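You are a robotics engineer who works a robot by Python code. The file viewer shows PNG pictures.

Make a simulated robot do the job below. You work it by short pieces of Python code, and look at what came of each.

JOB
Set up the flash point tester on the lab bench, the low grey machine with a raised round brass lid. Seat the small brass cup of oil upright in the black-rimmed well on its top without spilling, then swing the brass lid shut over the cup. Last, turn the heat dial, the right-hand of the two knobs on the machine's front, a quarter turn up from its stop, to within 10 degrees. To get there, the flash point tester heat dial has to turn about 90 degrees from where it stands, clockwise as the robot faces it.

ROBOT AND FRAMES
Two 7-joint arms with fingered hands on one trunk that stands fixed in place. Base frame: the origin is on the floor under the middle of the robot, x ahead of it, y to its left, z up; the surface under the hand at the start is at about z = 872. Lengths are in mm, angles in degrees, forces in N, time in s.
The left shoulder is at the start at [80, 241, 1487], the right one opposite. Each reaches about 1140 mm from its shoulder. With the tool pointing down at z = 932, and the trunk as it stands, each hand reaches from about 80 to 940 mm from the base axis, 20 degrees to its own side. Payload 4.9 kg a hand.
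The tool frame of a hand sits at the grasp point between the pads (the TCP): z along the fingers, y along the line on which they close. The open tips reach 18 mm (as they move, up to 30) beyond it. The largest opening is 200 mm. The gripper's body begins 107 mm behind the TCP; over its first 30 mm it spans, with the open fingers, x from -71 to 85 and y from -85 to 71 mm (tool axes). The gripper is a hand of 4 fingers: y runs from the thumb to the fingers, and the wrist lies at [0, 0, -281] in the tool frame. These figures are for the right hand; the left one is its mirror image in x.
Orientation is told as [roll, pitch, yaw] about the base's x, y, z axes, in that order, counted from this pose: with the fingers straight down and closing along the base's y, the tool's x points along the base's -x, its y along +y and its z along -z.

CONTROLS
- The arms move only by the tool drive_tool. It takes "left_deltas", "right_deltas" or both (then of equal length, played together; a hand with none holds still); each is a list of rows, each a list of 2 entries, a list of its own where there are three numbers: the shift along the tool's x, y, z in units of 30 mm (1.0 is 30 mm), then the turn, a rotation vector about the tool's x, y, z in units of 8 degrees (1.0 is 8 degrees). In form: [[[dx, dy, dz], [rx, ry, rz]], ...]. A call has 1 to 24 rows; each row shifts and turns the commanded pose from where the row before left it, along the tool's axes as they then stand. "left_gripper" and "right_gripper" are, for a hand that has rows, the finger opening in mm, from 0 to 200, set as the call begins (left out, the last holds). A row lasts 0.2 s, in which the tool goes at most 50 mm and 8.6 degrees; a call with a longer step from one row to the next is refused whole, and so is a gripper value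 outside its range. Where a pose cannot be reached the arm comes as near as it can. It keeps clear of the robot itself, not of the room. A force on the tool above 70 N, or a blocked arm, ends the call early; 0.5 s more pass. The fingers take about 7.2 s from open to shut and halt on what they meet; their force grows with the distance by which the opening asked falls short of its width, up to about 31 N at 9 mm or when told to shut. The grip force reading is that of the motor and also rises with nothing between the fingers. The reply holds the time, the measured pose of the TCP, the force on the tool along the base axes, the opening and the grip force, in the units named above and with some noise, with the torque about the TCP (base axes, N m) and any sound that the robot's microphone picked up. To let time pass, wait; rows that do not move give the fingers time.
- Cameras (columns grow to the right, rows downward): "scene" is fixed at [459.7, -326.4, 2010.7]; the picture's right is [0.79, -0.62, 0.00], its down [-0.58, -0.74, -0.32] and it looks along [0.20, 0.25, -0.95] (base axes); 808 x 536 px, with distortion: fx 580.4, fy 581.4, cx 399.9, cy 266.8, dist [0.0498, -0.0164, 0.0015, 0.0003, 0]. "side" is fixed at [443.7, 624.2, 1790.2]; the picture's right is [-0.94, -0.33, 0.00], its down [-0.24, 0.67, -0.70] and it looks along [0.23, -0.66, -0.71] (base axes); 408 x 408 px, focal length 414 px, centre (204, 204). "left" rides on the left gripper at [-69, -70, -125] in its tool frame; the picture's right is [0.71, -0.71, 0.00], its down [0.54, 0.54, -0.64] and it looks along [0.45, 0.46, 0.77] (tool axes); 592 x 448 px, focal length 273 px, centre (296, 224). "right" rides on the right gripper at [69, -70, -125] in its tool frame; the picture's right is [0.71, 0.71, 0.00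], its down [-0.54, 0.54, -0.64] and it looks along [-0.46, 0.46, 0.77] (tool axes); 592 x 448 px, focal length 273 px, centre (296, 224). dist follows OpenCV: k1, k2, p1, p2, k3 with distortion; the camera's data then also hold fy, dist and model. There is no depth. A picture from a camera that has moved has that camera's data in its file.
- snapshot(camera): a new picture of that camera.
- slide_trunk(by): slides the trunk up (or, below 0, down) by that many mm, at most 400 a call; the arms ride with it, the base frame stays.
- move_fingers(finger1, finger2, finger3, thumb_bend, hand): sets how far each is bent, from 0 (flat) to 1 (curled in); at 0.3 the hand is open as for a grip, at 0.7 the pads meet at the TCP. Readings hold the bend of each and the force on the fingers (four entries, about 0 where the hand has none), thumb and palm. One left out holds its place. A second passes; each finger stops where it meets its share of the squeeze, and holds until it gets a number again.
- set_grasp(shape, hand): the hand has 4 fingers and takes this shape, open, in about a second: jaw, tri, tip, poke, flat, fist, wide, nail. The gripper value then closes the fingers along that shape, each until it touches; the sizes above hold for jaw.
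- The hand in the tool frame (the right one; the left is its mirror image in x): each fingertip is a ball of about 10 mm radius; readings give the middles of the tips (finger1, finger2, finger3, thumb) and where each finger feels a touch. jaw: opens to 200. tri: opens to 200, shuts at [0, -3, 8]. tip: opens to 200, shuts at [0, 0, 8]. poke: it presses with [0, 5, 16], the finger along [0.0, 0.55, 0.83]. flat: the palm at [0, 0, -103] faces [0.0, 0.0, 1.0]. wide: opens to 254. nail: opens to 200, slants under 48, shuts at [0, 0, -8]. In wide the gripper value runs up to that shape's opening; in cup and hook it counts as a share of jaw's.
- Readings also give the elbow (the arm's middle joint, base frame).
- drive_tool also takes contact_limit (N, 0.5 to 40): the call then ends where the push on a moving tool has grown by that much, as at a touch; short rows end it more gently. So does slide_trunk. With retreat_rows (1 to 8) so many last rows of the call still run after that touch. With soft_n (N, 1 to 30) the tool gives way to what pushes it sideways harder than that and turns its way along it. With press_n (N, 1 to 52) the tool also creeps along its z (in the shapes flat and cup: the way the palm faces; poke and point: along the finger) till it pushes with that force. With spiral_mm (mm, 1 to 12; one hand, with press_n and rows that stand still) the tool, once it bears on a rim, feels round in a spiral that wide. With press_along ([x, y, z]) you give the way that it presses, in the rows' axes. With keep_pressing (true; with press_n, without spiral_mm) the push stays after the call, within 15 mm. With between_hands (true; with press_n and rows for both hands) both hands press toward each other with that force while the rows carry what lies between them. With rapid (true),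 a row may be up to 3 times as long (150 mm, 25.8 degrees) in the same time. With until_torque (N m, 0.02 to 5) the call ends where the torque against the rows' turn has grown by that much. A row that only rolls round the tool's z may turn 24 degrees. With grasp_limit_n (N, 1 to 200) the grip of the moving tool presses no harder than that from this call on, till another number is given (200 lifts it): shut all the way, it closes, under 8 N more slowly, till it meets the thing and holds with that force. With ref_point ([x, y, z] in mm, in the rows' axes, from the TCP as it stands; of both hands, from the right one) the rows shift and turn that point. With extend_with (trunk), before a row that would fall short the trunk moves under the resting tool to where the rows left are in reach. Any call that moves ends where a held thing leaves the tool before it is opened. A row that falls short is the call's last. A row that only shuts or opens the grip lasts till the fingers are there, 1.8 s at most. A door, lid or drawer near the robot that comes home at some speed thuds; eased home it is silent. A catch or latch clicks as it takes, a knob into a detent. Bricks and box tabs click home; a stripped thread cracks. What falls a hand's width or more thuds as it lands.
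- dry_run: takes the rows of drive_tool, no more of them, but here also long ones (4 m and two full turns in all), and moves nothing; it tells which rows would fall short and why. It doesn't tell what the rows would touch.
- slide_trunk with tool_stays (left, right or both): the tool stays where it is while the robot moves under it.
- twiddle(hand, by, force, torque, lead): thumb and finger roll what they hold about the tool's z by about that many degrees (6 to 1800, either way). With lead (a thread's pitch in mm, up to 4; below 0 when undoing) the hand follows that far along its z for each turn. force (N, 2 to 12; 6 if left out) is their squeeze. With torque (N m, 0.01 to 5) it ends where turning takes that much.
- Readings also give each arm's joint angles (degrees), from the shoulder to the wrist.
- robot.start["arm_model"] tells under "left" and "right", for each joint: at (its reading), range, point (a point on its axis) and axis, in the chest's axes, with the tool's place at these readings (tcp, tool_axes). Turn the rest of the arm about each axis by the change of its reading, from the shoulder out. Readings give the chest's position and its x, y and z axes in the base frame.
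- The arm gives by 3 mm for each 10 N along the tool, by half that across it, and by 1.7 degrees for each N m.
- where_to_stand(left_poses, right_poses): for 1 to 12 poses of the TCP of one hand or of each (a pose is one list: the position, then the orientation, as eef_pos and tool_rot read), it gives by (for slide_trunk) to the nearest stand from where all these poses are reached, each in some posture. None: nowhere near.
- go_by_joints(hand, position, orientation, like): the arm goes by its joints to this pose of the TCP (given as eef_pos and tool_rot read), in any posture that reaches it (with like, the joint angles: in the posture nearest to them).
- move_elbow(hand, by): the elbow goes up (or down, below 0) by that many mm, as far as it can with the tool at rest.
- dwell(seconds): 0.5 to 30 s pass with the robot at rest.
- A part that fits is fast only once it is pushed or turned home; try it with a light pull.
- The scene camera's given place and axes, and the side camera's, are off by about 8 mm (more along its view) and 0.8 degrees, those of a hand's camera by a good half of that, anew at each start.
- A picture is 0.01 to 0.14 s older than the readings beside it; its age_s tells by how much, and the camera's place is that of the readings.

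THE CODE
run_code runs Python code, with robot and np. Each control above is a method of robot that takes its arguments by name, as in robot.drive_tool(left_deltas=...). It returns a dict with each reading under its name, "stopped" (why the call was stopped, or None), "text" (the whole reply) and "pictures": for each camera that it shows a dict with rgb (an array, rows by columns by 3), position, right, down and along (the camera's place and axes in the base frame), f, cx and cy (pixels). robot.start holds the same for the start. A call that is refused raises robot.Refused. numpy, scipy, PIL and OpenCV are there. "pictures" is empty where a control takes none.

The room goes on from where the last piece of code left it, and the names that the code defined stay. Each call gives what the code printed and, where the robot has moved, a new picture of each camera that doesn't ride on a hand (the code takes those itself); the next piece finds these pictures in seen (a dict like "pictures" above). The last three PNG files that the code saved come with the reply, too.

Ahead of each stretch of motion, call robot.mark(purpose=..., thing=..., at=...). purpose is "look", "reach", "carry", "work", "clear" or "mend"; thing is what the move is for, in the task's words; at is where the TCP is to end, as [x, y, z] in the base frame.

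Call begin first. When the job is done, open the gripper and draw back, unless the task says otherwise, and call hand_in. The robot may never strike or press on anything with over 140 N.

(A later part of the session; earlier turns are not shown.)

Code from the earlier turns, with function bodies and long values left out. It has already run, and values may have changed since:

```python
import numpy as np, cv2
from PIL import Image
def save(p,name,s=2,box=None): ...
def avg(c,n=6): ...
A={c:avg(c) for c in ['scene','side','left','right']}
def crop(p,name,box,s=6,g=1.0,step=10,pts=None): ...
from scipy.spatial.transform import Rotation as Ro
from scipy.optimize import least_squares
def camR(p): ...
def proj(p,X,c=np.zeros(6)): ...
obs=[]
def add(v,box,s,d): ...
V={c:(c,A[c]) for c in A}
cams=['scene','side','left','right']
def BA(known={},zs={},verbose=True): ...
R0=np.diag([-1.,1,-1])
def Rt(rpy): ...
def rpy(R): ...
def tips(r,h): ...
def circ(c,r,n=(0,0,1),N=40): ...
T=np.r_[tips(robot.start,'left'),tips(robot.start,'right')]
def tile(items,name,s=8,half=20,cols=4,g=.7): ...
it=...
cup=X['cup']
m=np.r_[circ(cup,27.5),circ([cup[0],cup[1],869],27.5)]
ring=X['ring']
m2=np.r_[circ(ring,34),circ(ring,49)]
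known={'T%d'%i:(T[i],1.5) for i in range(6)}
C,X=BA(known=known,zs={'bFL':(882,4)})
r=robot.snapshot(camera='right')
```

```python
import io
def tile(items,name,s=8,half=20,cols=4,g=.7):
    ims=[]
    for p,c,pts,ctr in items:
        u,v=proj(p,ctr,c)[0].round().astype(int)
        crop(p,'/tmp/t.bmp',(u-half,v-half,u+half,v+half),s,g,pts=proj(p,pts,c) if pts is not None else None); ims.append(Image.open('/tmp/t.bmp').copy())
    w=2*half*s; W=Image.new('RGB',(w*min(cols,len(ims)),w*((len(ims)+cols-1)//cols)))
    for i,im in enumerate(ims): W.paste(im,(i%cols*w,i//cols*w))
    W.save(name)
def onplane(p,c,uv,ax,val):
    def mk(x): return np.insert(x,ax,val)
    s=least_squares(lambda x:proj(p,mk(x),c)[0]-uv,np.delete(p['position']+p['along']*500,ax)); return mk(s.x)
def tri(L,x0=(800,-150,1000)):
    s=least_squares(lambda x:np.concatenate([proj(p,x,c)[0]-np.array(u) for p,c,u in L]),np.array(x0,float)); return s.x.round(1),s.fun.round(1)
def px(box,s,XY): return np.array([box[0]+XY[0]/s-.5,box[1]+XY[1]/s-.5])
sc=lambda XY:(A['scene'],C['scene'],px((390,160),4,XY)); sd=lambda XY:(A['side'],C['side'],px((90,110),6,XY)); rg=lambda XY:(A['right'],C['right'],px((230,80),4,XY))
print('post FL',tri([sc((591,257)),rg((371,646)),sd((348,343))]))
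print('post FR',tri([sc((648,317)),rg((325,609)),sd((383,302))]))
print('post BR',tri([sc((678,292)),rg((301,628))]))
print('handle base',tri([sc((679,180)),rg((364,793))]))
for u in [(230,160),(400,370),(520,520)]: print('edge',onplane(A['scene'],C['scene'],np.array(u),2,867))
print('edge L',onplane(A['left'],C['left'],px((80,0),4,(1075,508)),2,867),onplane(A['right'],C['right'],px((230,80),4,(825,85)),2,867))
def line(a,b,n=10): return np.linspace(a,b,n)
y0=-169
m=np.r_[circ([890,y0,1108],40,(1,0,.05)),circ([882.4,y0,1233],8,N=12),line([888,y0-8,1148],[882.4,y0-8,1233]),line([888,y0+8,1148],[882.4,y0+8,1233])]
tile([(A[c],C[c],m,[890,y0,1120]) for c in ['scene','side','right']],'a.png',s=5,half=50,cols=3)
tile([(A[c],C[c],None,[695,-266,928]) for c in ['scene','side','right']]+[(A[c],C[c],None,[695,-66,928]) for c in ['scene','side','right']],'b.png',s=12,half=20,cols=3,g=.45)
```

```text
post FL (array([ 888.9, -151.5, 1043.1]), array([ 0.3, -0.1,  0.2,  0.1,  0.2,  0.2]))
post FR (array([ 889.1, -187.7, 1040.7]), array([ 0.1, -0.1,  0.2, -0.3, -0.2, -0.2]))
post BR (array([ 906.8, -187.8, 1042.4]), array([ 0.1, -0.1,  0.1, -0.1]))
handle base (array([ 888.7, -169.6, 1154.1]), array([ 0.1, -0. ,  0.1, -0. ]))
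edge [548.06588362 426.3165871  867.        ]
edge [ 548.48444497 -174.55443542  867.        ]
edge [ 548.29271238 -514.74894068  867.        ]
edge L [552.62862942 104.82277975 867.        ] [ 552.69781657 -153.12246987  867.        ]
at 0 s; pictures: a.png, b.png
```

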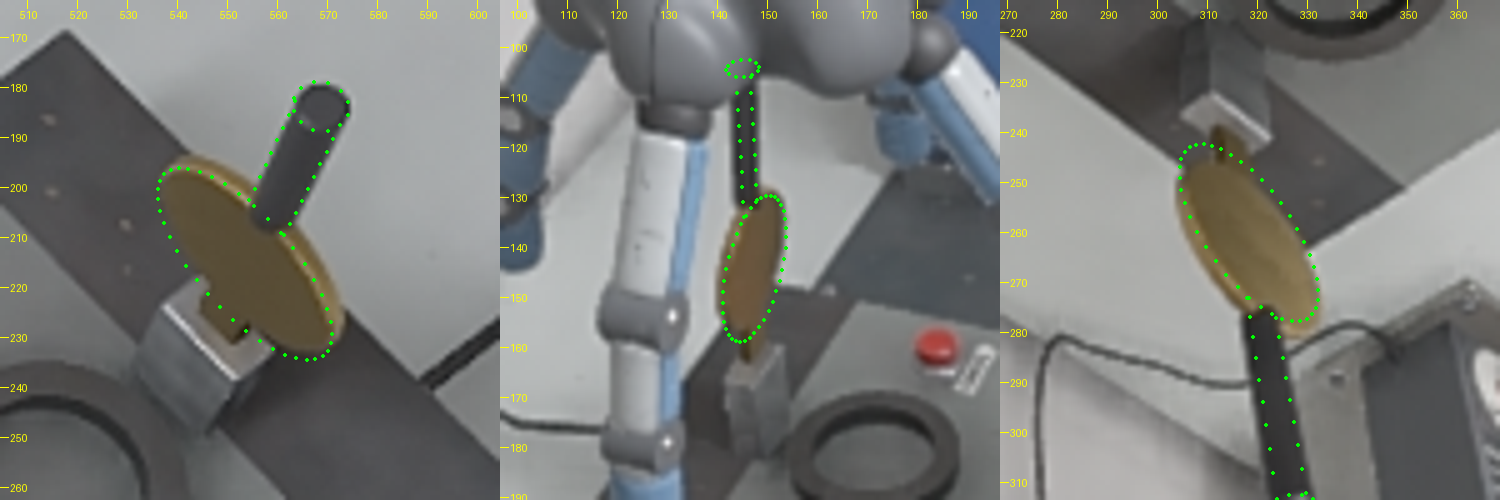

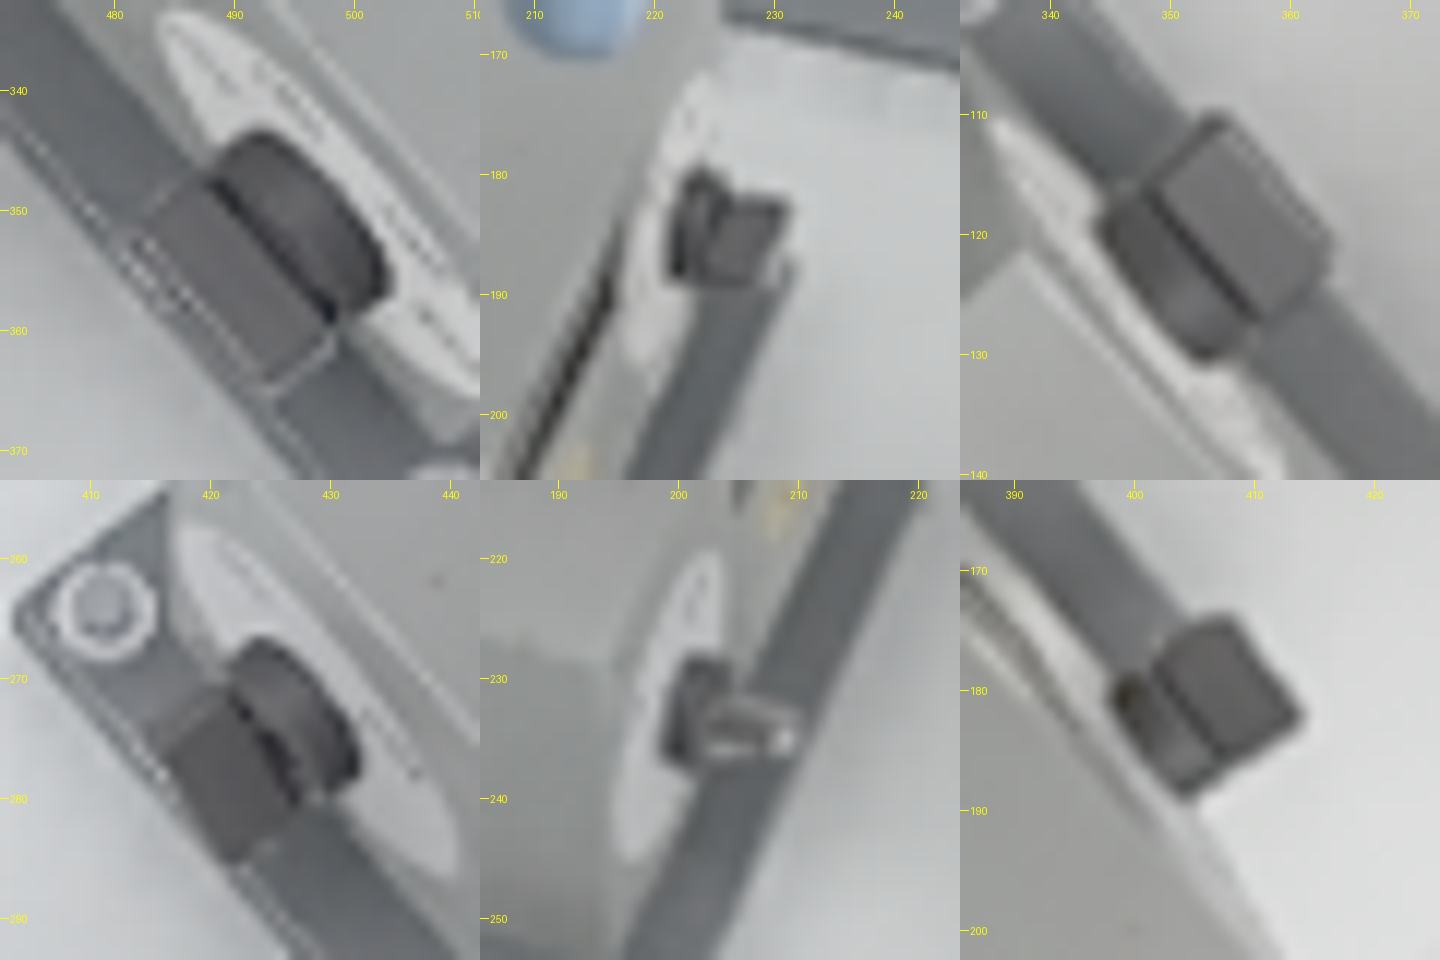

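```python
from scipy.spatial.transform import Slerp
from scipy.interpolate import PchipInterpolator
last=robot.start
def pose(h,r=None):
    r=r or last; return np.array(r[h+'_eef_pos'],float),Rt(r[h+'_tool_rot'])
def rows_from(p,R,L):
    out=[]
    for q,Q in L:
        out.append([(R.T@(q-p)/30).tolist(),(np.degrees(Ro.from_matrix(R.T@Q).as_rotvec())/8).tolist()]); p,R=q,Q
    return out
def path(p,R,W,v=40,w=7,ease=(True,True),n=None):
    Ps=np.array([p]+[np.array(a,float) for a,b in W]);Rs=Ro.from_matrix([R]+[b for a,b in W])
    d=[max(np.linalg.norm(Ps[i+1]-Ps[i])/v,np.degrees((Rs[i].inv()*Rs[i+1]).magnitude())/w,1e-3) for i in range(len(W))]
    t=np.r_[0,np.cumsum(d)];f=PchipInterpolator(t,Ps);g=Slerp(t,Rs)
    def wts(n):
        k=np.ones(n)
        for i,a in enumerate([.35,.7]):
            if i<n:
                if ease[0]:k[i]=min(k[i],a)
                if ease[1]:k[-1-i]=min(k[-1-i],a)
        return k
    if n is None:
        n=1
        while wts(n).sum()<t[-1]: n+=1
    s=np.cumsum(wts(n));s=np.minimum(s/s[-1]*t[-1],t[-1])
    return [(f(x),g(x).as_matrix()) for x in s]
def show(r,h):
    print('t',r['t'],'stopped',r['stopped'])
    for k in ['eef_pos','tool_rot','ft_force','wrist_torque','finger_gap','grasp_force','bend','finger forces','fingertips','joint angles','elbow']: print(' ',h,k,r.get(h+'_'+k))
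    for k in r:
        if k not in robot.start and k!='pictures': print(' ',k,r[k])
def move(h,W,v=40,w=7,ease=(True,True),n=None,grip=None,**kw):
    global last
    p,R=pose(h);rows=rows_from(p,R,path(p,R,W,v,w,ease,n))
    if grip is not None: kw[h+'_gripper']=grip
    last=robot.drive_tool(**{h+'_deltas':rows},**kw);show(last,h);return last
def dry(h,W):
    p,R=pose(h);r=robot.dry_run(**{h+'_deltas':rows_from(p,R,[(np.array(a,float),b) for a,b in W])});print(r['text']);return r
rot=lambda ax,a:Ro.from_euler(ax,a,degrees=True).as_matrix()
RG=rot('y',-14)@rot('z',-45)@R0
print(rpy(RG))
dry('left',[([830,321,990],RG),([845,321,919],RG),([840,310,1075],RG),([815,-168,1075],RG),([824,-168,1035],RG)])
for h in ['left','right']:
    p,R=pose(h);print(R.T@(A[h]['position']-p),R.T@A[h]['along'])
```

```text
[  9.99858528  -9.84972366 -45.86372851]
every row is in reach
left fingertips at the last pose, as now bent (base frame): [[900.0, -244.0, 1048.0], [900.0, -89.0, 1048.0], [749.0, -89.0, 1009.0], [749.0, -244.0, 1010.0]]
[ -68.86150105  -67.68043701 -125.85945384] [0.45352652 0.45306119 0.76747968]
[  68.4         -67.4831271  -124.31796956] [-0.4534      0.45386186  0.76709331]
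at 0 s; pictures: scene, side
```

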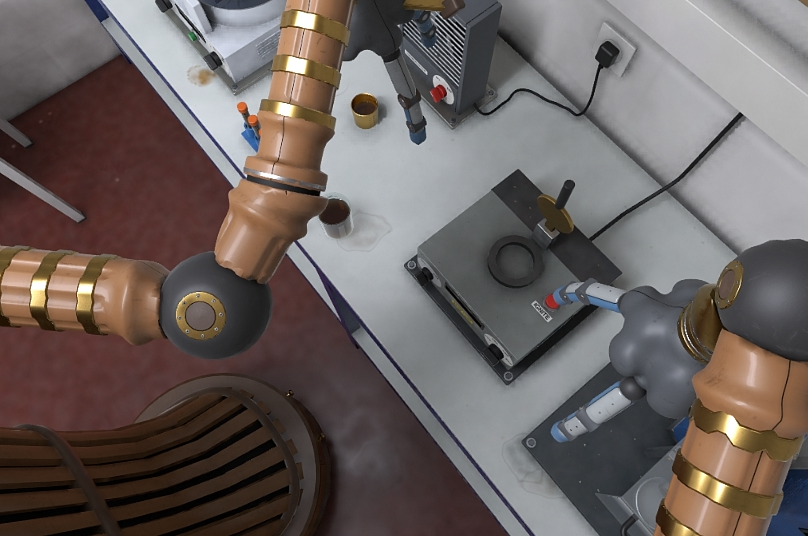

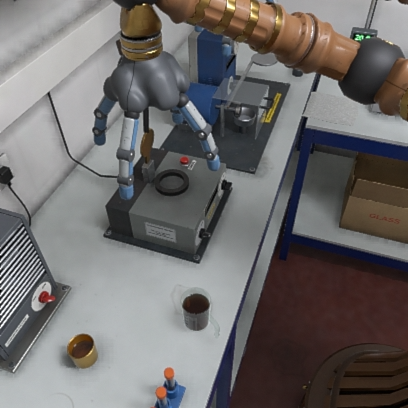

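```python
robot.mark(purpose='reach',thing='small brass cup of oil',at=[845,321,919])
move('left',[([810,290,1090],rot('y',-13)@rot('z',-40)@R0),([839,321,975],RG)],n=17,grip=100)
B={c:avg(c,4) for c in ['left','scene','side']}
cup=X['cup'];m=np.r_[circ(cup,29),circ([cup[0],cup[1],866],29)]
crop(B['left'],'a.png',(0,0,592,448),2,.7,step=40,pts=proj(B['left'],np.r_[m,tips(last,'left')],C['left']))
print(tips(last,'left'), last['right_eef_pos'],last['chest position'])
```

```text
t 4.5 stopped None
  left eef_pos [838.5, 322.9, 974.1]
  left tool_rot [9.9, -10.0, -45.7]
  left ft_force [-0.5, 0.4, 0.2]
  left wrist_torque [-0.01, -0.03, -0.03]
  left finger_gap 100.7
  left grasp_force 0.1
  left bend [0.5, 0.5, 0.5, 0.5]
  left finger forces [0.0, 0.0, 0.0, 0.0, 0.0, 0.1]
  left fingertips [[-59.7, -0.2, 8.2], [0.2, 59.4, 8.1], [60.3, -0.4, 8.5], [0.2, -59.6, 8.0]]
  left joint angles [-31.9, 66.7, 90.8, 76.3, -56.6, -74.2, -2.7]
  left elbow [451.4, 58.2, 1308.2]
  left joints allow a turn about the tool's z of [200.0, -180.0]
[[881.41378143 280.66111233 976.47775771]
 [880.96740539 365.15925012 976.26454601]
 [798.81312633 365.0969011  955.31506998]
 [799.52522443 280.74296252 956.21282414]] [715.8, -403.5, 1344.4] [8.4, -2.8, 1487.7]
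at 4 s; pictures: scene, side, a.png
```

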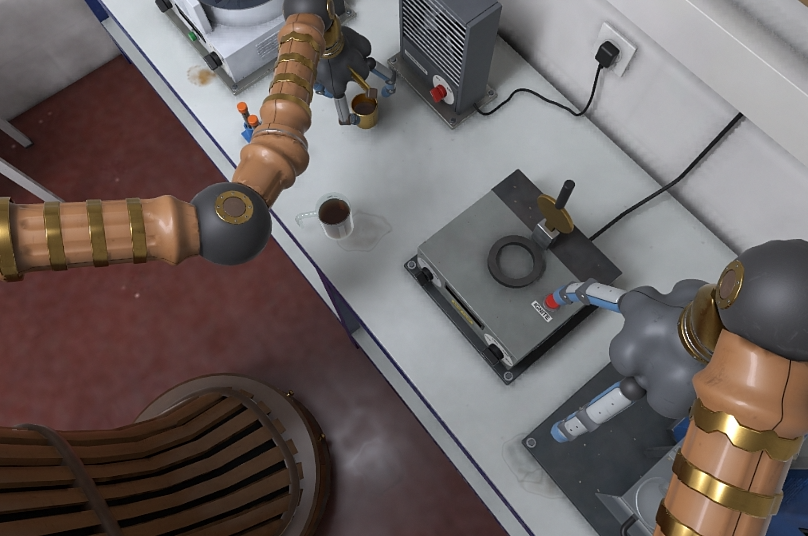

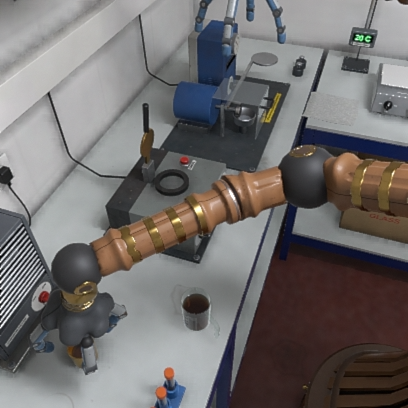

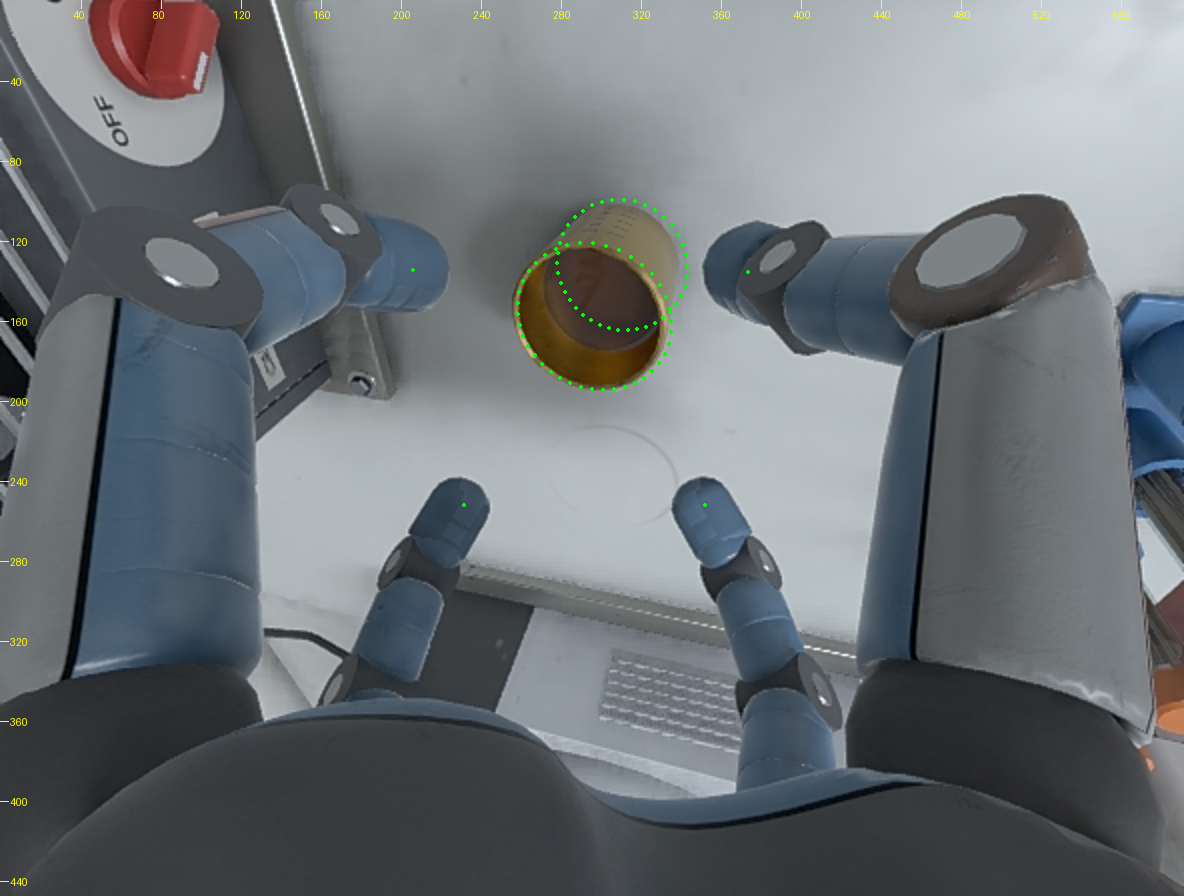

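```python
G=np.array([850.3,320.3,902.5]);tg=G-8*RG[:,2]
robot.mark(purpose='reach',thing='small brass cup of oil',at=tg.round(1).tolist())
move('left',[(tg+[-1,0,25],RG),(tg,RG)],v=20,grip=76)
print(tips(last,'left'),tips(last,'left').mean(0))
B2=avg('left',3)
cup=np.array([850.3,320.3,917.7]);m=np.r_[circ(cup,29),circ([cup[0],cup[1],866],29)]
crop(B2,'a.png',(170,90,430,330),4,.7,step=20,pts=proj(B2,np.r_[m,tips(last,'left')],C['left']))
```

```text
t 6.1 stopped None
  left eef_pos [849.5, 320.8, 911.2]
  left tool_rot [9.9, -9.9, -45.7]
  left ft_force [0.4, 0.0, -0.2]
  left wrist_torque [-0.02, -0.02, -0.03]
  left finger_gap 76.5
  left grasp_force 0.0
  left bend [0.55, 0.55, 0.54, 0.54]
  left finger forces [0.0, 0.0, 0.0, 0.1, 0.0, 0.0]
  left fingertips [[-48.1, 0.0, 8.7], [-0.4, 47.9, 8.4], [47.7, 0.3, 9.4], [-0.3, -48.5, 8.5]]
  left joint angles [-28.8, 63.5, 92.0, 67.5, -55.5, -68.2, 0.5]
  left elbow [448.3, 86.8, 1287.7]
  left joints allow a turn about the tool's z of [190.0, -180.0]
[[884.6931843  286.87788575 911.02695838]
 [884.5847622  354.47771623 911.2298456 ]
 [819.15556191 354.6322495  893.92765299]
 [818.56483107 286.18402029 894.7884409 ]] [851.74958487 320.54296794 902.74322447]
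at 6 s; pictures: scene, side, a.png
```

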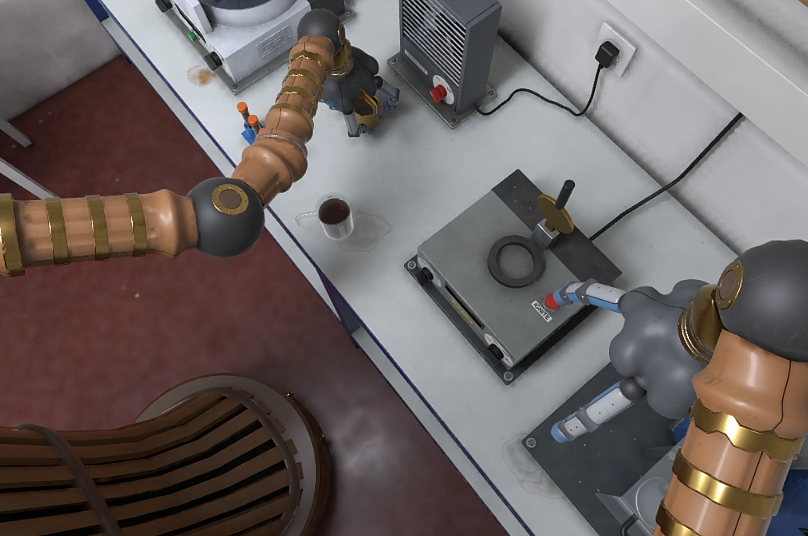

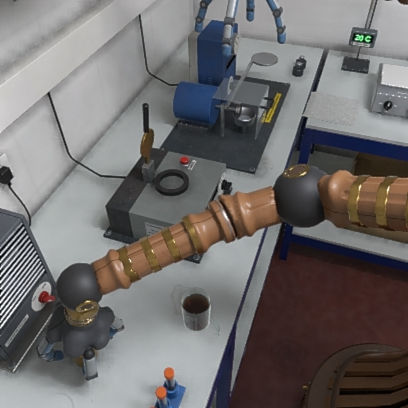

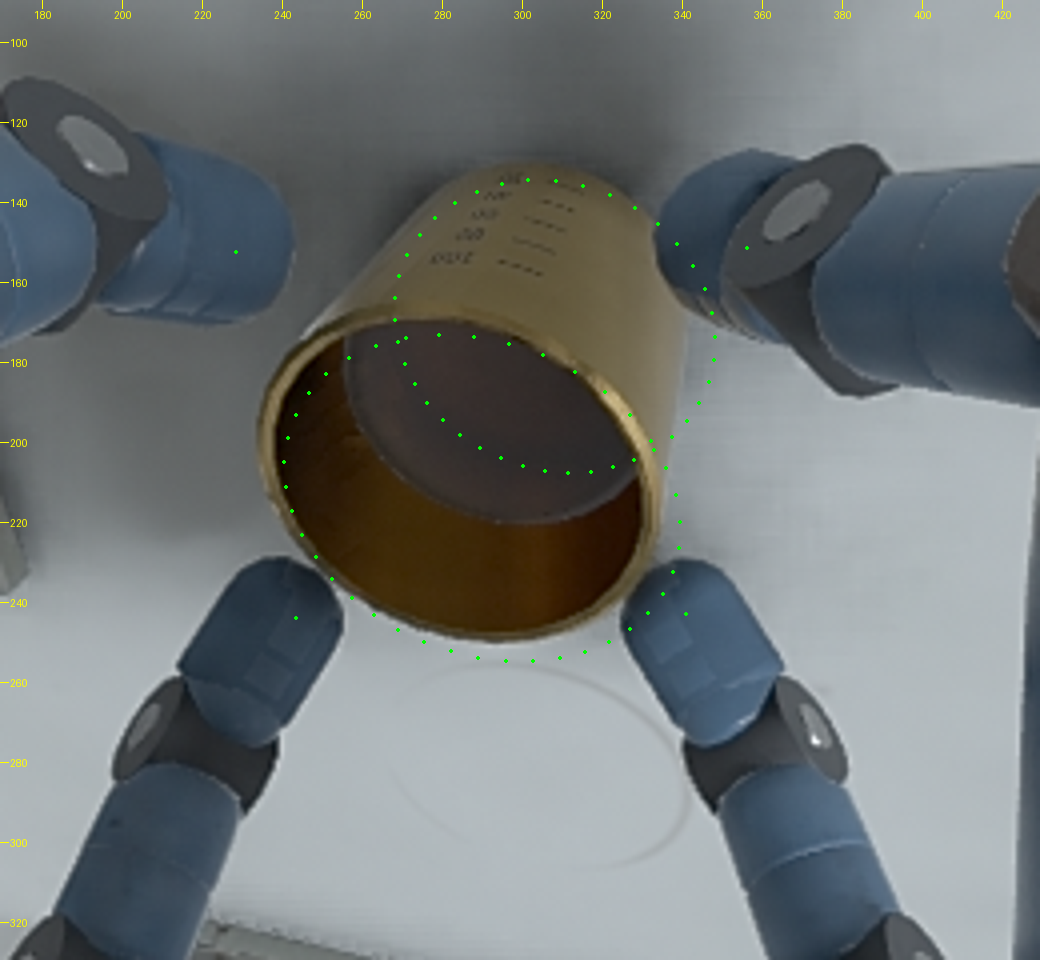

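```python
def fitcirc(p,c,uv,x0,r=None,z=None):
    def f(x):
        cc=x[:3].copy()
        if z is not None: cc[2]=z
        q=proj(p,circ(cc,r or x[3],N=720),c); a=q; b=np.roll(q,-1,0); out=[]
        for u in uv:
            i=np.argmin(np.linalg.norm(q-u,axis=1)); t=b[i]-a[i]; t/=np.linalg.norm(t); d=u-a[i]; out.append(t[0]*d[1]-t[1]*d[0])
        return np.r_[out,1e-3*(x-x0)]
    x0=np.array(x0,float);s=least_squares(f,x0);return s.x.round(1),s.fun[:-4].round(1)
uv=[px((170,90),4,a) for a in [(257,430),(275,368),(340,318),(420,307),(520,328),(610,390),(662,490),(640,572),(570,626),(490,641),(400,622),(300,545),(268,485)]]
for r_ in [28,28.5,29,29.5]: print(r_,fitcirc(B2,C['left'],uv,[850,320,917,29],r=r_))
uvb=[px((170,90),4,a) for a in [(470,177),(530,163),(590,175),(640,208),(686,330)]]
print(fitcirc(B2,C['left'],uvb,[850,320,866,29],r=29,z=866))
crop(B['left'],'a.png',(240,85,360,205),8,.7)
```

```text
28 (array([852.4, 313. , 922.1,  29. ]), array([ 0.3,  0.8,  0.2, -0.9, -0.5,  0.1,  1.1, -0.2, -0.7, -0. ,  0.3, -0.2, -0.5]))
28.5 (array([853. , 314.6, 920.1,  29. ]), array([ 0.3,  0.8,  0.2, -0.9, -0.5,  0.1,  1.1, -0.2, -0.7, -0. ,  0.3, -0.2, -0.5]))
29 (array([853.6, 316.2, 918. ,  29. ]), array([ 0.3,  0.8,  0.2, -0.9, -0.5,  0.1,  1.1, -0.2, -0.7, -0. ,  0.3, -0.2, -0.5]))
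29.5 (array([854.3, 317.8, 916. ,  29. ]), array([ 0.3,  0.8,  0.2, -0.9, -0.5,  0.1,  1.1, -0.2, -0.7, -0. ,  0.3, -0.2, -0.5]))
(array([854.4, 317.9, 866. ,  29. ]), array([-1.9,  0.2,  1.1,  1. , -1.7]))
at 6 s; pictures: a.png
```

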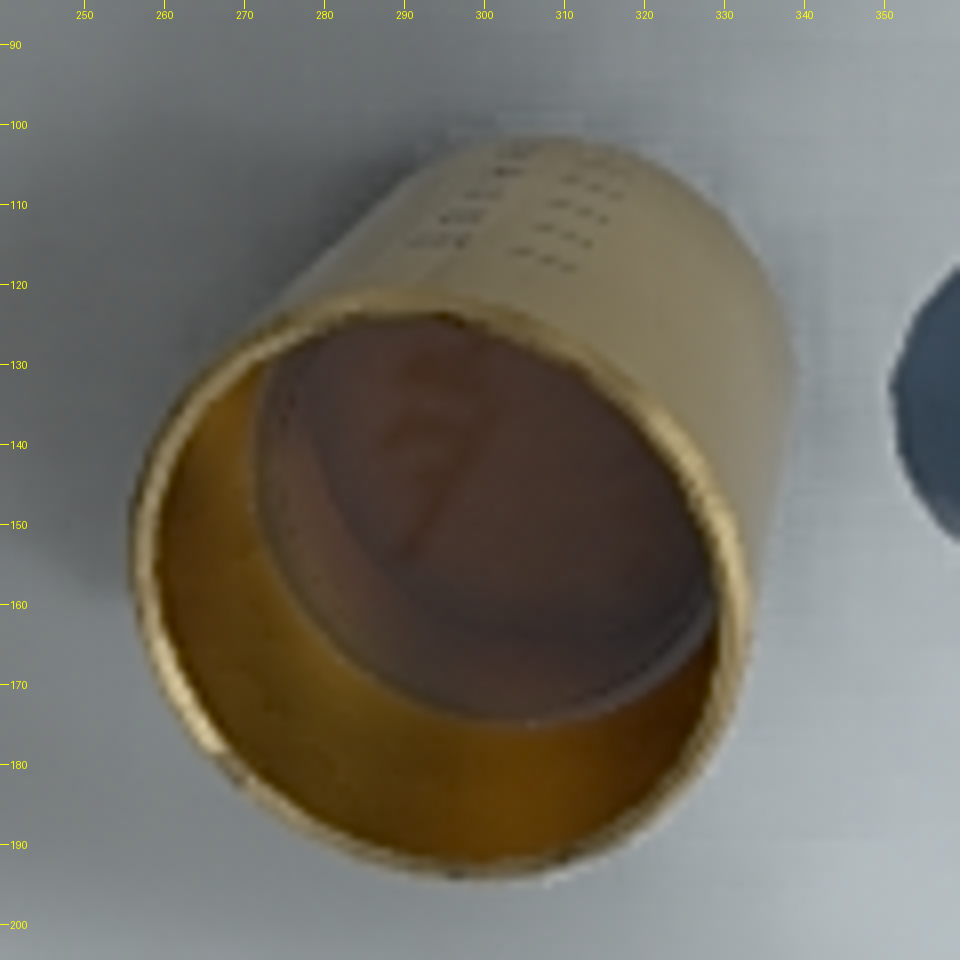

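```python
uv1=[px((240,85),8,a) for a in [(128,545),(150,440),(220,345),(300,303),(385,289),(500,305),(600,355),(700,460),(750,620),(715,760),(620,850),(480,881),(330,845),(200,750),(145,640)]]
for r_ in [28,28.5,29,29.5,30]: print(r_,fitcirc(B['left'],C['left'],uv1,[850,320,917,29],r=r_),fitcirc(B2,C['left'],uv,[850,320,917,29],r=r_)[0])
for p in [B['left'],B2]: print(p['position']-RG@np.array([-69,-70,-125]),RG.T@p['along'])
print(A['left']['position']-R0@np.array([-69,-70,-125]))
for i in range(4):
    r=robot.snapshot(camera='left');print(r['pictures']['left']['position'],r.get('left_eef_pos'))
```

```text
28 (array([848.8, 315.8, 926.4,  29. ]), array([-0.1,  0. ,  0.5,  0.2, -0. , -0.2, -0.3, -0.3, -0. ,  0.4,  0.4, -0.2, -0.5,  0.2, -0.4])) [852.4 313.  922.1  29. ]
28.5 (array([849.6, 317.4, 923.3,  29. ]), array([-0.1,  0. ,  0.5,  0.2, -0. , -0.2, -0.3, -0.3, -0. ,  0.4,  0.4, -0.2, -0.5,  0.2, -0.4])) [853.  314.6 920.1  29. ]
29 (array([850.4, 319. , 920.3,  29. ]), array([-0.1,  0. ,  0.5,  0.2, -0. , -0.2, -0.3, -0.3, -0. ,  0.4,  0.4, -0.2, -0.5,  0.2, -0.4])) [853.6 316.2 918.   29. ]
29.5 (array([851.1, 320.5, 917.3,  29. ]), array([-0.1,  0. ,  0.5,  0.2, -0. , -0.2, -0.3, -0.3, -0. ,  0.4,  0.4, -0.2, -0.5,  0.2, -0.4])) [854.3 317.8 916.   29. ]
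30 (array([851.9, 322.1, 914.3,  29. ]), array([-0.1,  0. ,  0.5,  0.2, -0. , -0.2, -0.3, -0.3, -0. ,  0.4,  0.4, -0.2, -0.5,  0.2, -0.4])) [854.9 319.4 914.   29. ]
[838.82633964 324.88784258 973.58409883] [0.45436133 0.45384662 0.76658273]
[851.12633964 320.78784258 912.58409883] [0.45547824 0.45173976 0.76704499]
[ 727.1  103.8 1335.9]
[ 820.2  222.5 1033.7] None
[ 820.2  222.5 1033.7] None
[ 820.2  222.5 1033.7] None
[ 820.2  222.5 1033.7] None
at 6 s; pictures: none, as the robot has not moved
```

```python
def rel(h,R,dlist,grip=None,**kw):
    global last
    rows=[[(R.T@np.array(d,float)/30).tolist(),[0,0,0]] for d in dlist]
    if grip is not None: kw[h+'_gripper']=grip
    last=robot.drive_tool(**{h+'_deltas':rows},**kw);show(last,h);return last
rel('left',RG,[[0.8,-1.6,-2.5]]+[[0,0,0]]*6,grip=45,grasp_limit_n=9)
B3=avg('left',3)
crop(B3,'a.png',(170,90,430,330),4,.7,step=20,pts=proj(B3,tips(last,'left'),C['left']))
print(last['text'])
```

```text
t 7.6 stopped None
  left eef_pos [848.4, 319.2, 908.1]
  left tool_rot [9.9, -9.9, -45.8]
  left ft_force [0.0, -0.3, 0.9]
  left wrist_torque [0.02, 0.04, 0.0]
  left finger_gap 56.8
  left grasp_force 9.0
  left bend [0.6, 0.6, 0.6, 0.58]
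  left finger forces [7.2, 6.5, 6.9, 0.1, 6.2, 0.0]
  left fingertips [[-36.1, 0.2, 7.2], [-0.1, 36.6, 7.1], [36.0, -0.1, 7.5], [0.1, -36.8, 7.0]]
  left joint angles [-28.7, 63.3, 92.0, 67.1, -55.5, -67.9, 0.7]
  left elbow [446.6, 87.2, 1281.4]
  left_mean force [0.3, -0.12, 0.17]
  left_touch [[-29.4, 0.7, 5.5], [-0.1, 27.9, 5.5], [29.5, -0.8, 7.8], [-0.3, -29.8, 7.8]]
  right_mean force [0.23, 0.24, -0.07]
  left joints allow a turn about the tool's z of [190.0, -180.0]
t: 7.6
left_eef_pos: [848.4, 319.2, 908.1]
left_tool_rot: [9.9, -9.9, -45.8]
left_ft_force: [0.0, -0.3, 0.9]
left_mean force: [0.3, -0.12, 0.17]
left_wrist_torque: [0.02, 0.04, 0.0]
left_finger_gap: 56.8
left_grasp_force: 9.0
left_shape: jaw
left_bend: [0.6, 0.6, 0.6, 0.58]
left_finger forces: [7.2, 6.5, 6.9, 0.1, 6.2, 0.0]
left_fingertips: [[-36.1, 0.2, 7.2], [-0.1, 36.6, 7.1], [36.0, -0.1, 7.5], [0.1, -36.8, 7.0]]
left_touch: [[-29.4, 0.7, 5.5], [-0.1, 27.9, 5.5], [29.5, -0.8, 7.8], [-0.3, -29.8, 7.8]]
left_joint angles: [-28.7, 63.3, 92.0, 67.1, -55.5, -67.9, 0.7]
left_elbow: [446.6, 87.2, 1281.4]
right_eef_pos: [715.9, -403.5, 1344.4]
right_tool_rot: [0.2, 0.0, 0.0]
right_ft_force: [-0.3, 0.3, 0.6]
right_mean force: [0.23, 0.24, -0.07]
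right_wrist_torque: [0.02, 0.01, -0.01]
right_finger_gap: 200.2
right_grasp_force: 0.1
right_shape: jaw
right_bend: [0.3, 0.3, 0.3, 0.3]
right_finger forces: [0.0, 0.1, 0.1, 0.0, 0.0, 0.1]
right_fingertips: [[108.6, 0.0, 8.0], [-0.5, 108.7, 8.3], [-108.2, 0.2, 8.5], [-0.2, -109.6, 7.7]]
right_joint angles: [53.6, 83.6, -64.3, 91.0, 83.2, -115.5, -55.7]
right_elbow: [377.4, -576.6, 1457.1]
left joints allow a turn about the tool's z of: [190.0, -180.0]
trunk travel left (down, up): [-505.0, 335.0]
chest position: [8.6, -2.6, 1487.9]
chest axes: [[1.0, 0.0, -0.0056], [0.0, 1.0, 0.0016], [0.0056, -0.0016, 1.0]]
at 8 s; pictures: scene, side, a.png
```

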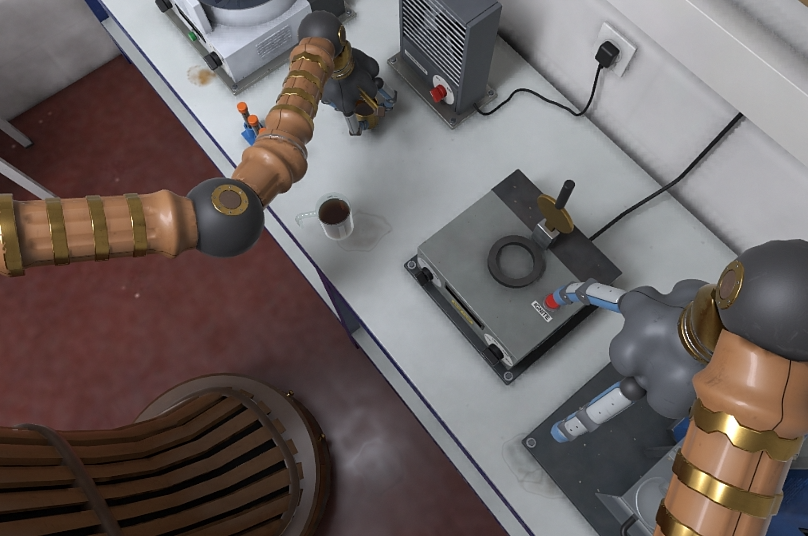

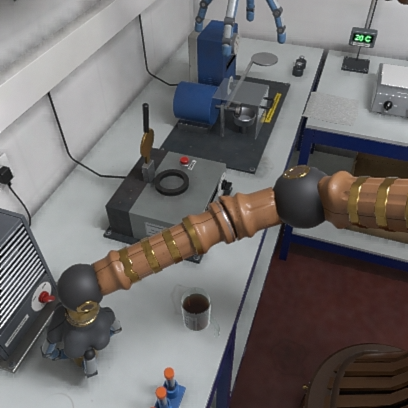

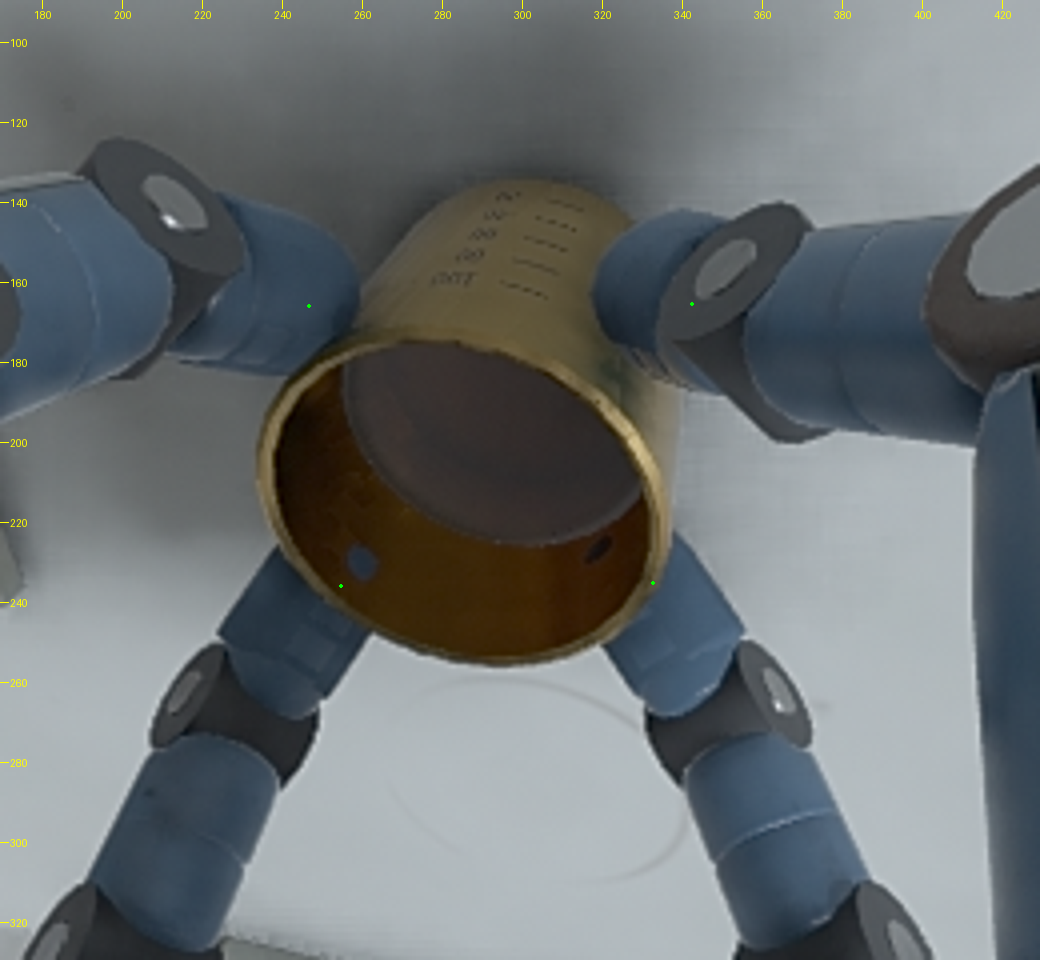

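```python
robot.mark(purpose='carry',thing='small brass cup of oil',at=[827,-168,1026])
move('left',[([846,316,965],RG),([825,220,1050],RG),([798,20,1072],RG),([798,-125,1068],RG),([812,-167,1060],RG)],n=24)
B4=avg('left',3);B4s=avg('scene',3);B4d=avg('side',3)
ring=X['ring'];m2=np.r_[circ(ring,34.5),circ(ring,49)]
crop(B4,'a.png',(0,0,592,448),2,.7,step=40,pts=proj(B4,m2,C['left']))
crop(B4,'b.png',(170,60,430,300),4,.6,step=20)
crop(B4d,'c.png',(100,50,260,230),5,.7,pts=proj(B4d,m2,C['side']))
```

```text
t 12.9 stopped None
  left eef_pos [811.7, -166.5, 1058.0]
  left tool_rot [10.2, -9.6, -46.1]
  left ft_force [0.1, -0.2, -2.7]
  left wrist_torque [-0.03, 0.03, -0.01]
  left finger_gap 56.8
  left grasp_force 8.8
  left bend [0.6, 0.6, 0.6, 0.58]
  left finger forces [6.7, 5.5, 6.2, 0.0, 5.7, 0.1]
  left fingertips [[-35.2, -0.1, 8.2], [-0.1, 36.6, 7.1], [36.0, -0.1, 7.5], [0.1, -36.8, 7.0]]
  left joint angles [-60.9, 74.3, 84.6, 60.0, -74.1, -72.4, 45.9]
  left elbow [327.1, -111.8, 1371.2]
  left_touch [[-29.6, -0.2, 6.4], [0.0, 29.2, 6.1], [28.9, -0.2, 7.9], [0.3, -28.7, 7.9]]
  left joints allow a turn about the tool's z of [230.0, -120.0]
at 13 s; pictures: scene, side, a.png, b.png, c.png
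```

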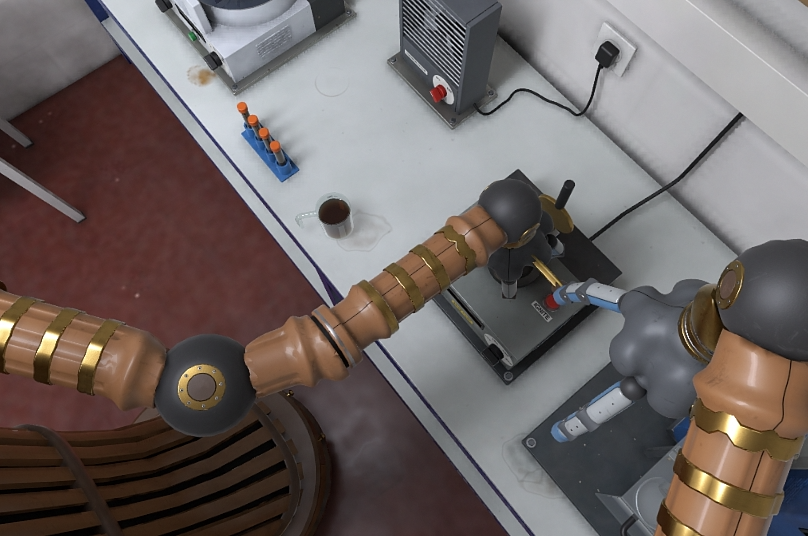

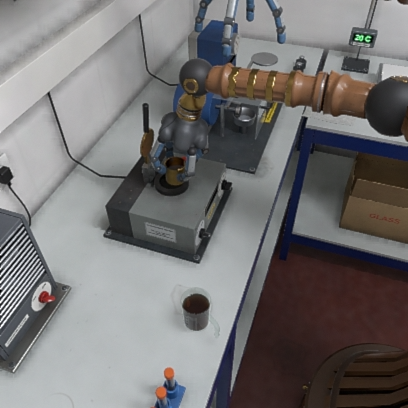

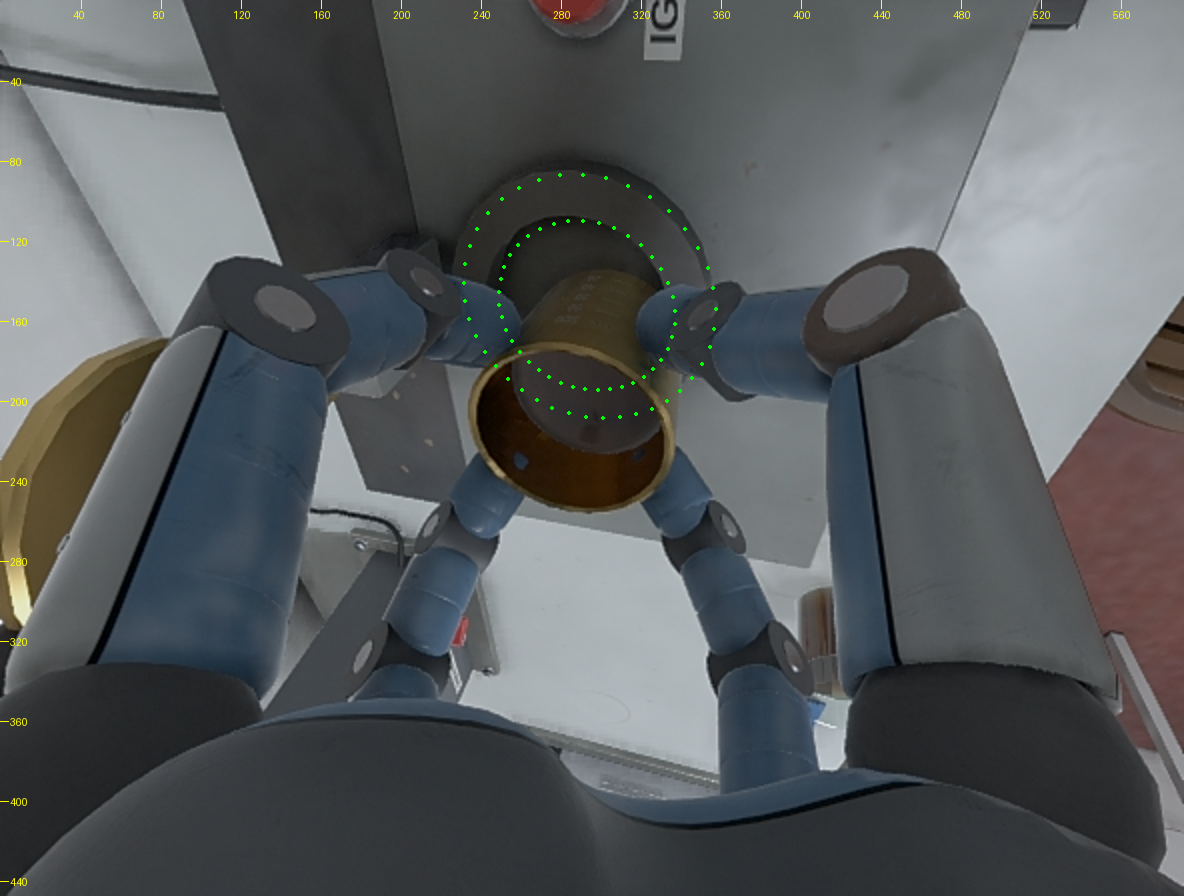

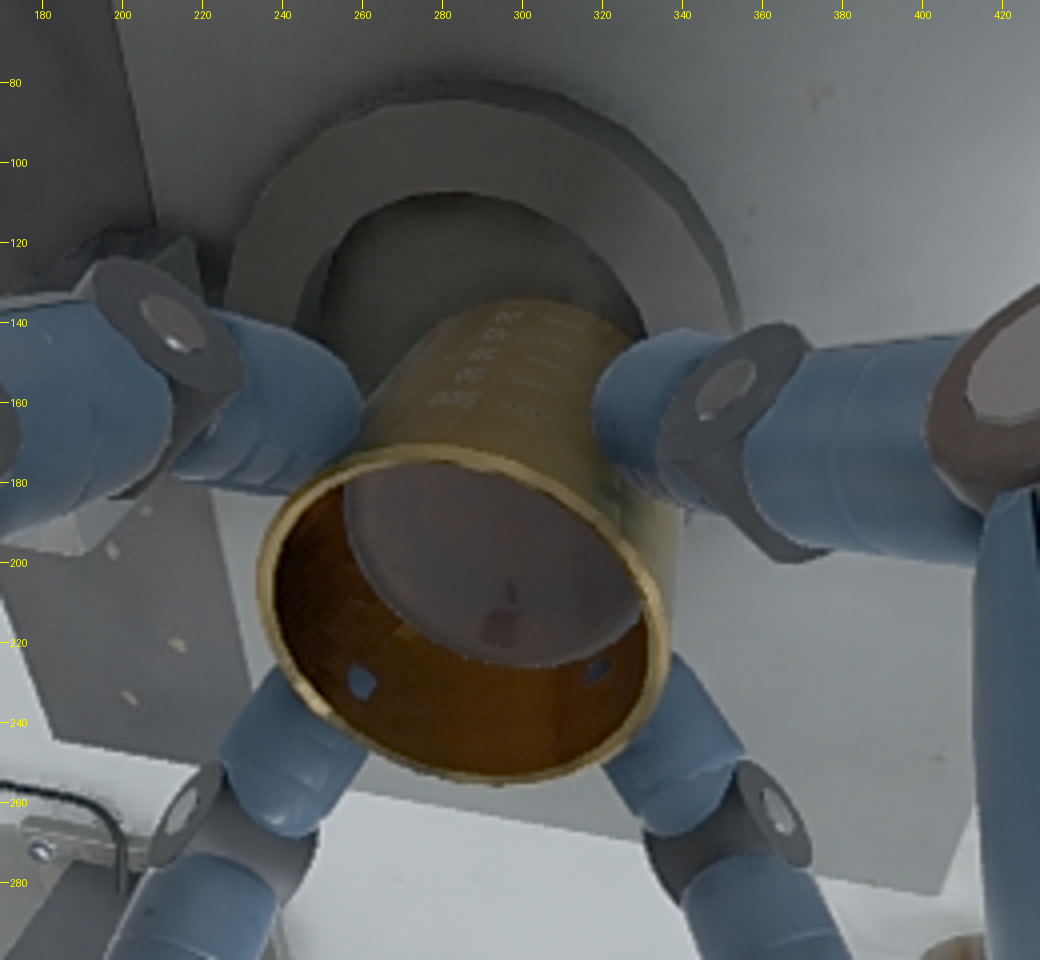

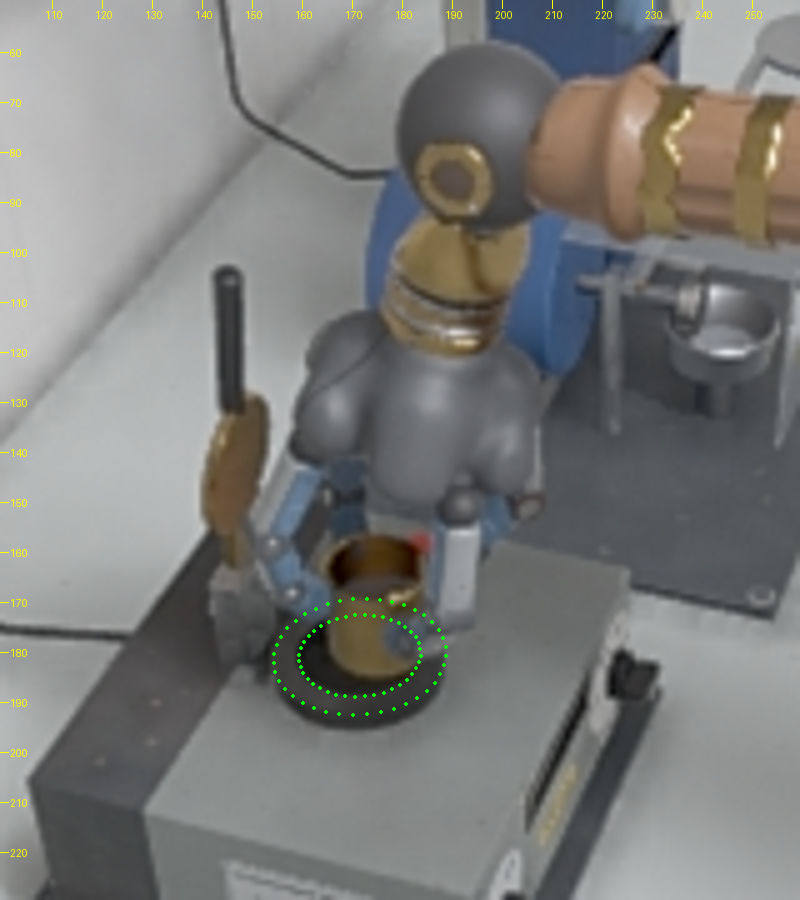

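```python
q=lambda L:[px((170,60),4,a) for a in L]
inner=q([(296,325),(308,275),(345,225),(400,198),(455,191),(520,202),(580,238),(625,288),(645,335)])
outer=q([(224,305),(238,240),(275,175),(330,130),(400,103),(460,99),(540,112),(610,146),(680,212),(722,290)])
rim=q([(257,585),(275,520),(340,460),(425,444),(520,462),(610,525),(668,630),(648,710),(580,768),(500,786),(400,768),(300,695),(268,640)])
for z in [992,995,998]: print(z,fitcirc(B4,C['left'],inner,[830,-169,z,34.5],z=z),fitcirc(B4,C['left'],outer,[830,-169,z,49],z=z)[0])
print(fitcirc(B4,C['left'],rim,[815,-169,1065,29],r=29.2))
print(tips(last,'left').mean(0), B4['position']-RG@np.array([-69,-67.8,-125]))
print('cup in side',onplane(B4d,C['side'],px((100,50),5,(376,567)),2,1066))
print('tFL',onplane(B4,C['left'],px((170,60),4,(940,895)),2,982.7),'tBL',onplane(B4,C['left'],px((170,60),4,(54,739)),2,982.7),'sp',onplane(B4,C['left'],px((170,60),4,(178,645)),2,982.7))
```

```text
992 (array([ 833.2, -168.5,  992. ,   35.9]), array([-0.2,  0.2,  0.4, -0.3, -0.3,  0.2,  0. ,  0.2, -0.2])) [ 832.5 -167.8  992.    51.2]
995 (array([ 832.3, -170. ,  995. ,   35.3]), array([-0.2,  0.2,  0.4, -0.3, -0.3,  0.2,  0. ,  0.2, -0.2])) [ 831.7 -169.3  995.    50.4]
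998 (array([ 831.5, -171.6,  998. ,   34.7]), array([-0.2,  0.2,  0.4, -0.3, -0.3,  0.2,  0. ,  0.2, -0.2])) [ 830.9 -170.8  998.    49.6]
(array([ 814.2, -169.9, 1069.1,   29. ]), array([-0.3, -1.1, -0.2,  0.2,  0.9,  0.2,  0.5, -1.1, -0.9,  0.3,  1.3,  0.9,  0.2]))
[ 813.29288853 -166.39457174 1050.71960915] [ 810.91691372 -168.06779233 1058.20775668]
cup in side [ 813.07782429 -166.62886564 1066.        ]
tFL [712.1720856  -34.18076859 982.7       ] tBL [969.92068919 -30.79183333 982.7       ] sp [918.66167439 -78.02155201 982.7       ]
at 13 s; pictures: none, as the robot has not moved
```

```python
robot.mark(purpose='carry',thing='small brass cup of oil',at=[828,-168,1026])
rel('left',RG,[[4,-.4,-1.5],[4.5,-.4,-2],[4,-.4,-2.5],[3,-.3,-3.5],[1,0,-4.5],[0,0,-4.5],[0,0,-4],[0,0,-3]]+[[0,0,-1.5]]*9,contact_limit=3)
B5=avg('left',3)
crop(B5,'b.png',(170,60,430,300),4,.6,step=20)
crop(avg('side',3),'c.png',(100,50,260,230),5,.7)
```

```text
t 16.2 stopped stopped in row 14 (left hand): the force on the tool changed by as much as was asked; the commanded pose now lies on the row's line, as far along as the tool got
  left eef_pos [829.0, -171.1, 1025.9]
  left tool_rot [10.2, -9.9, -46.2]
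  left ft_force [-0.2, -1.0, -1.9]
  left wrist_torque [0.0, 0.0, 0.01]
  left finger_gap 57.9
  left grasp_force 8.4
  left bend [0.59, 0.59, 0.6, 0.58]
  left finger forces [6.9, 6.1, 7.1, 0.1, 6.5, 0.0]
  left fingertips [[-36.9, -0.3, 8.6], [-0.2, 35.7, 8.2], [36.0, -0.1, 7.5], [0.0, -36.3, 6.9]]
  left joint angles [-57.0, 72.5, 83.6, 52.6, -73.4, -70.0, 49.5]
  left elbow [348.8, -99.4, 1359.2]
  left_touch [[-30.4, 0.0, 6.3], [-0.6, 28.4, 6.0], [27.6, -0.4, 7.7], [0.6, -29.6, 8.1]]
  left joints allow a turn about the tool's z of [230.0, -120.0]
  stopped in row 14 (left hand) the force on the tool changed by as much as was asked; the commanded pose now lies on the row's line, as far along as the tool got
at 16 s; pictures: scene, side, b.png, c.png
```

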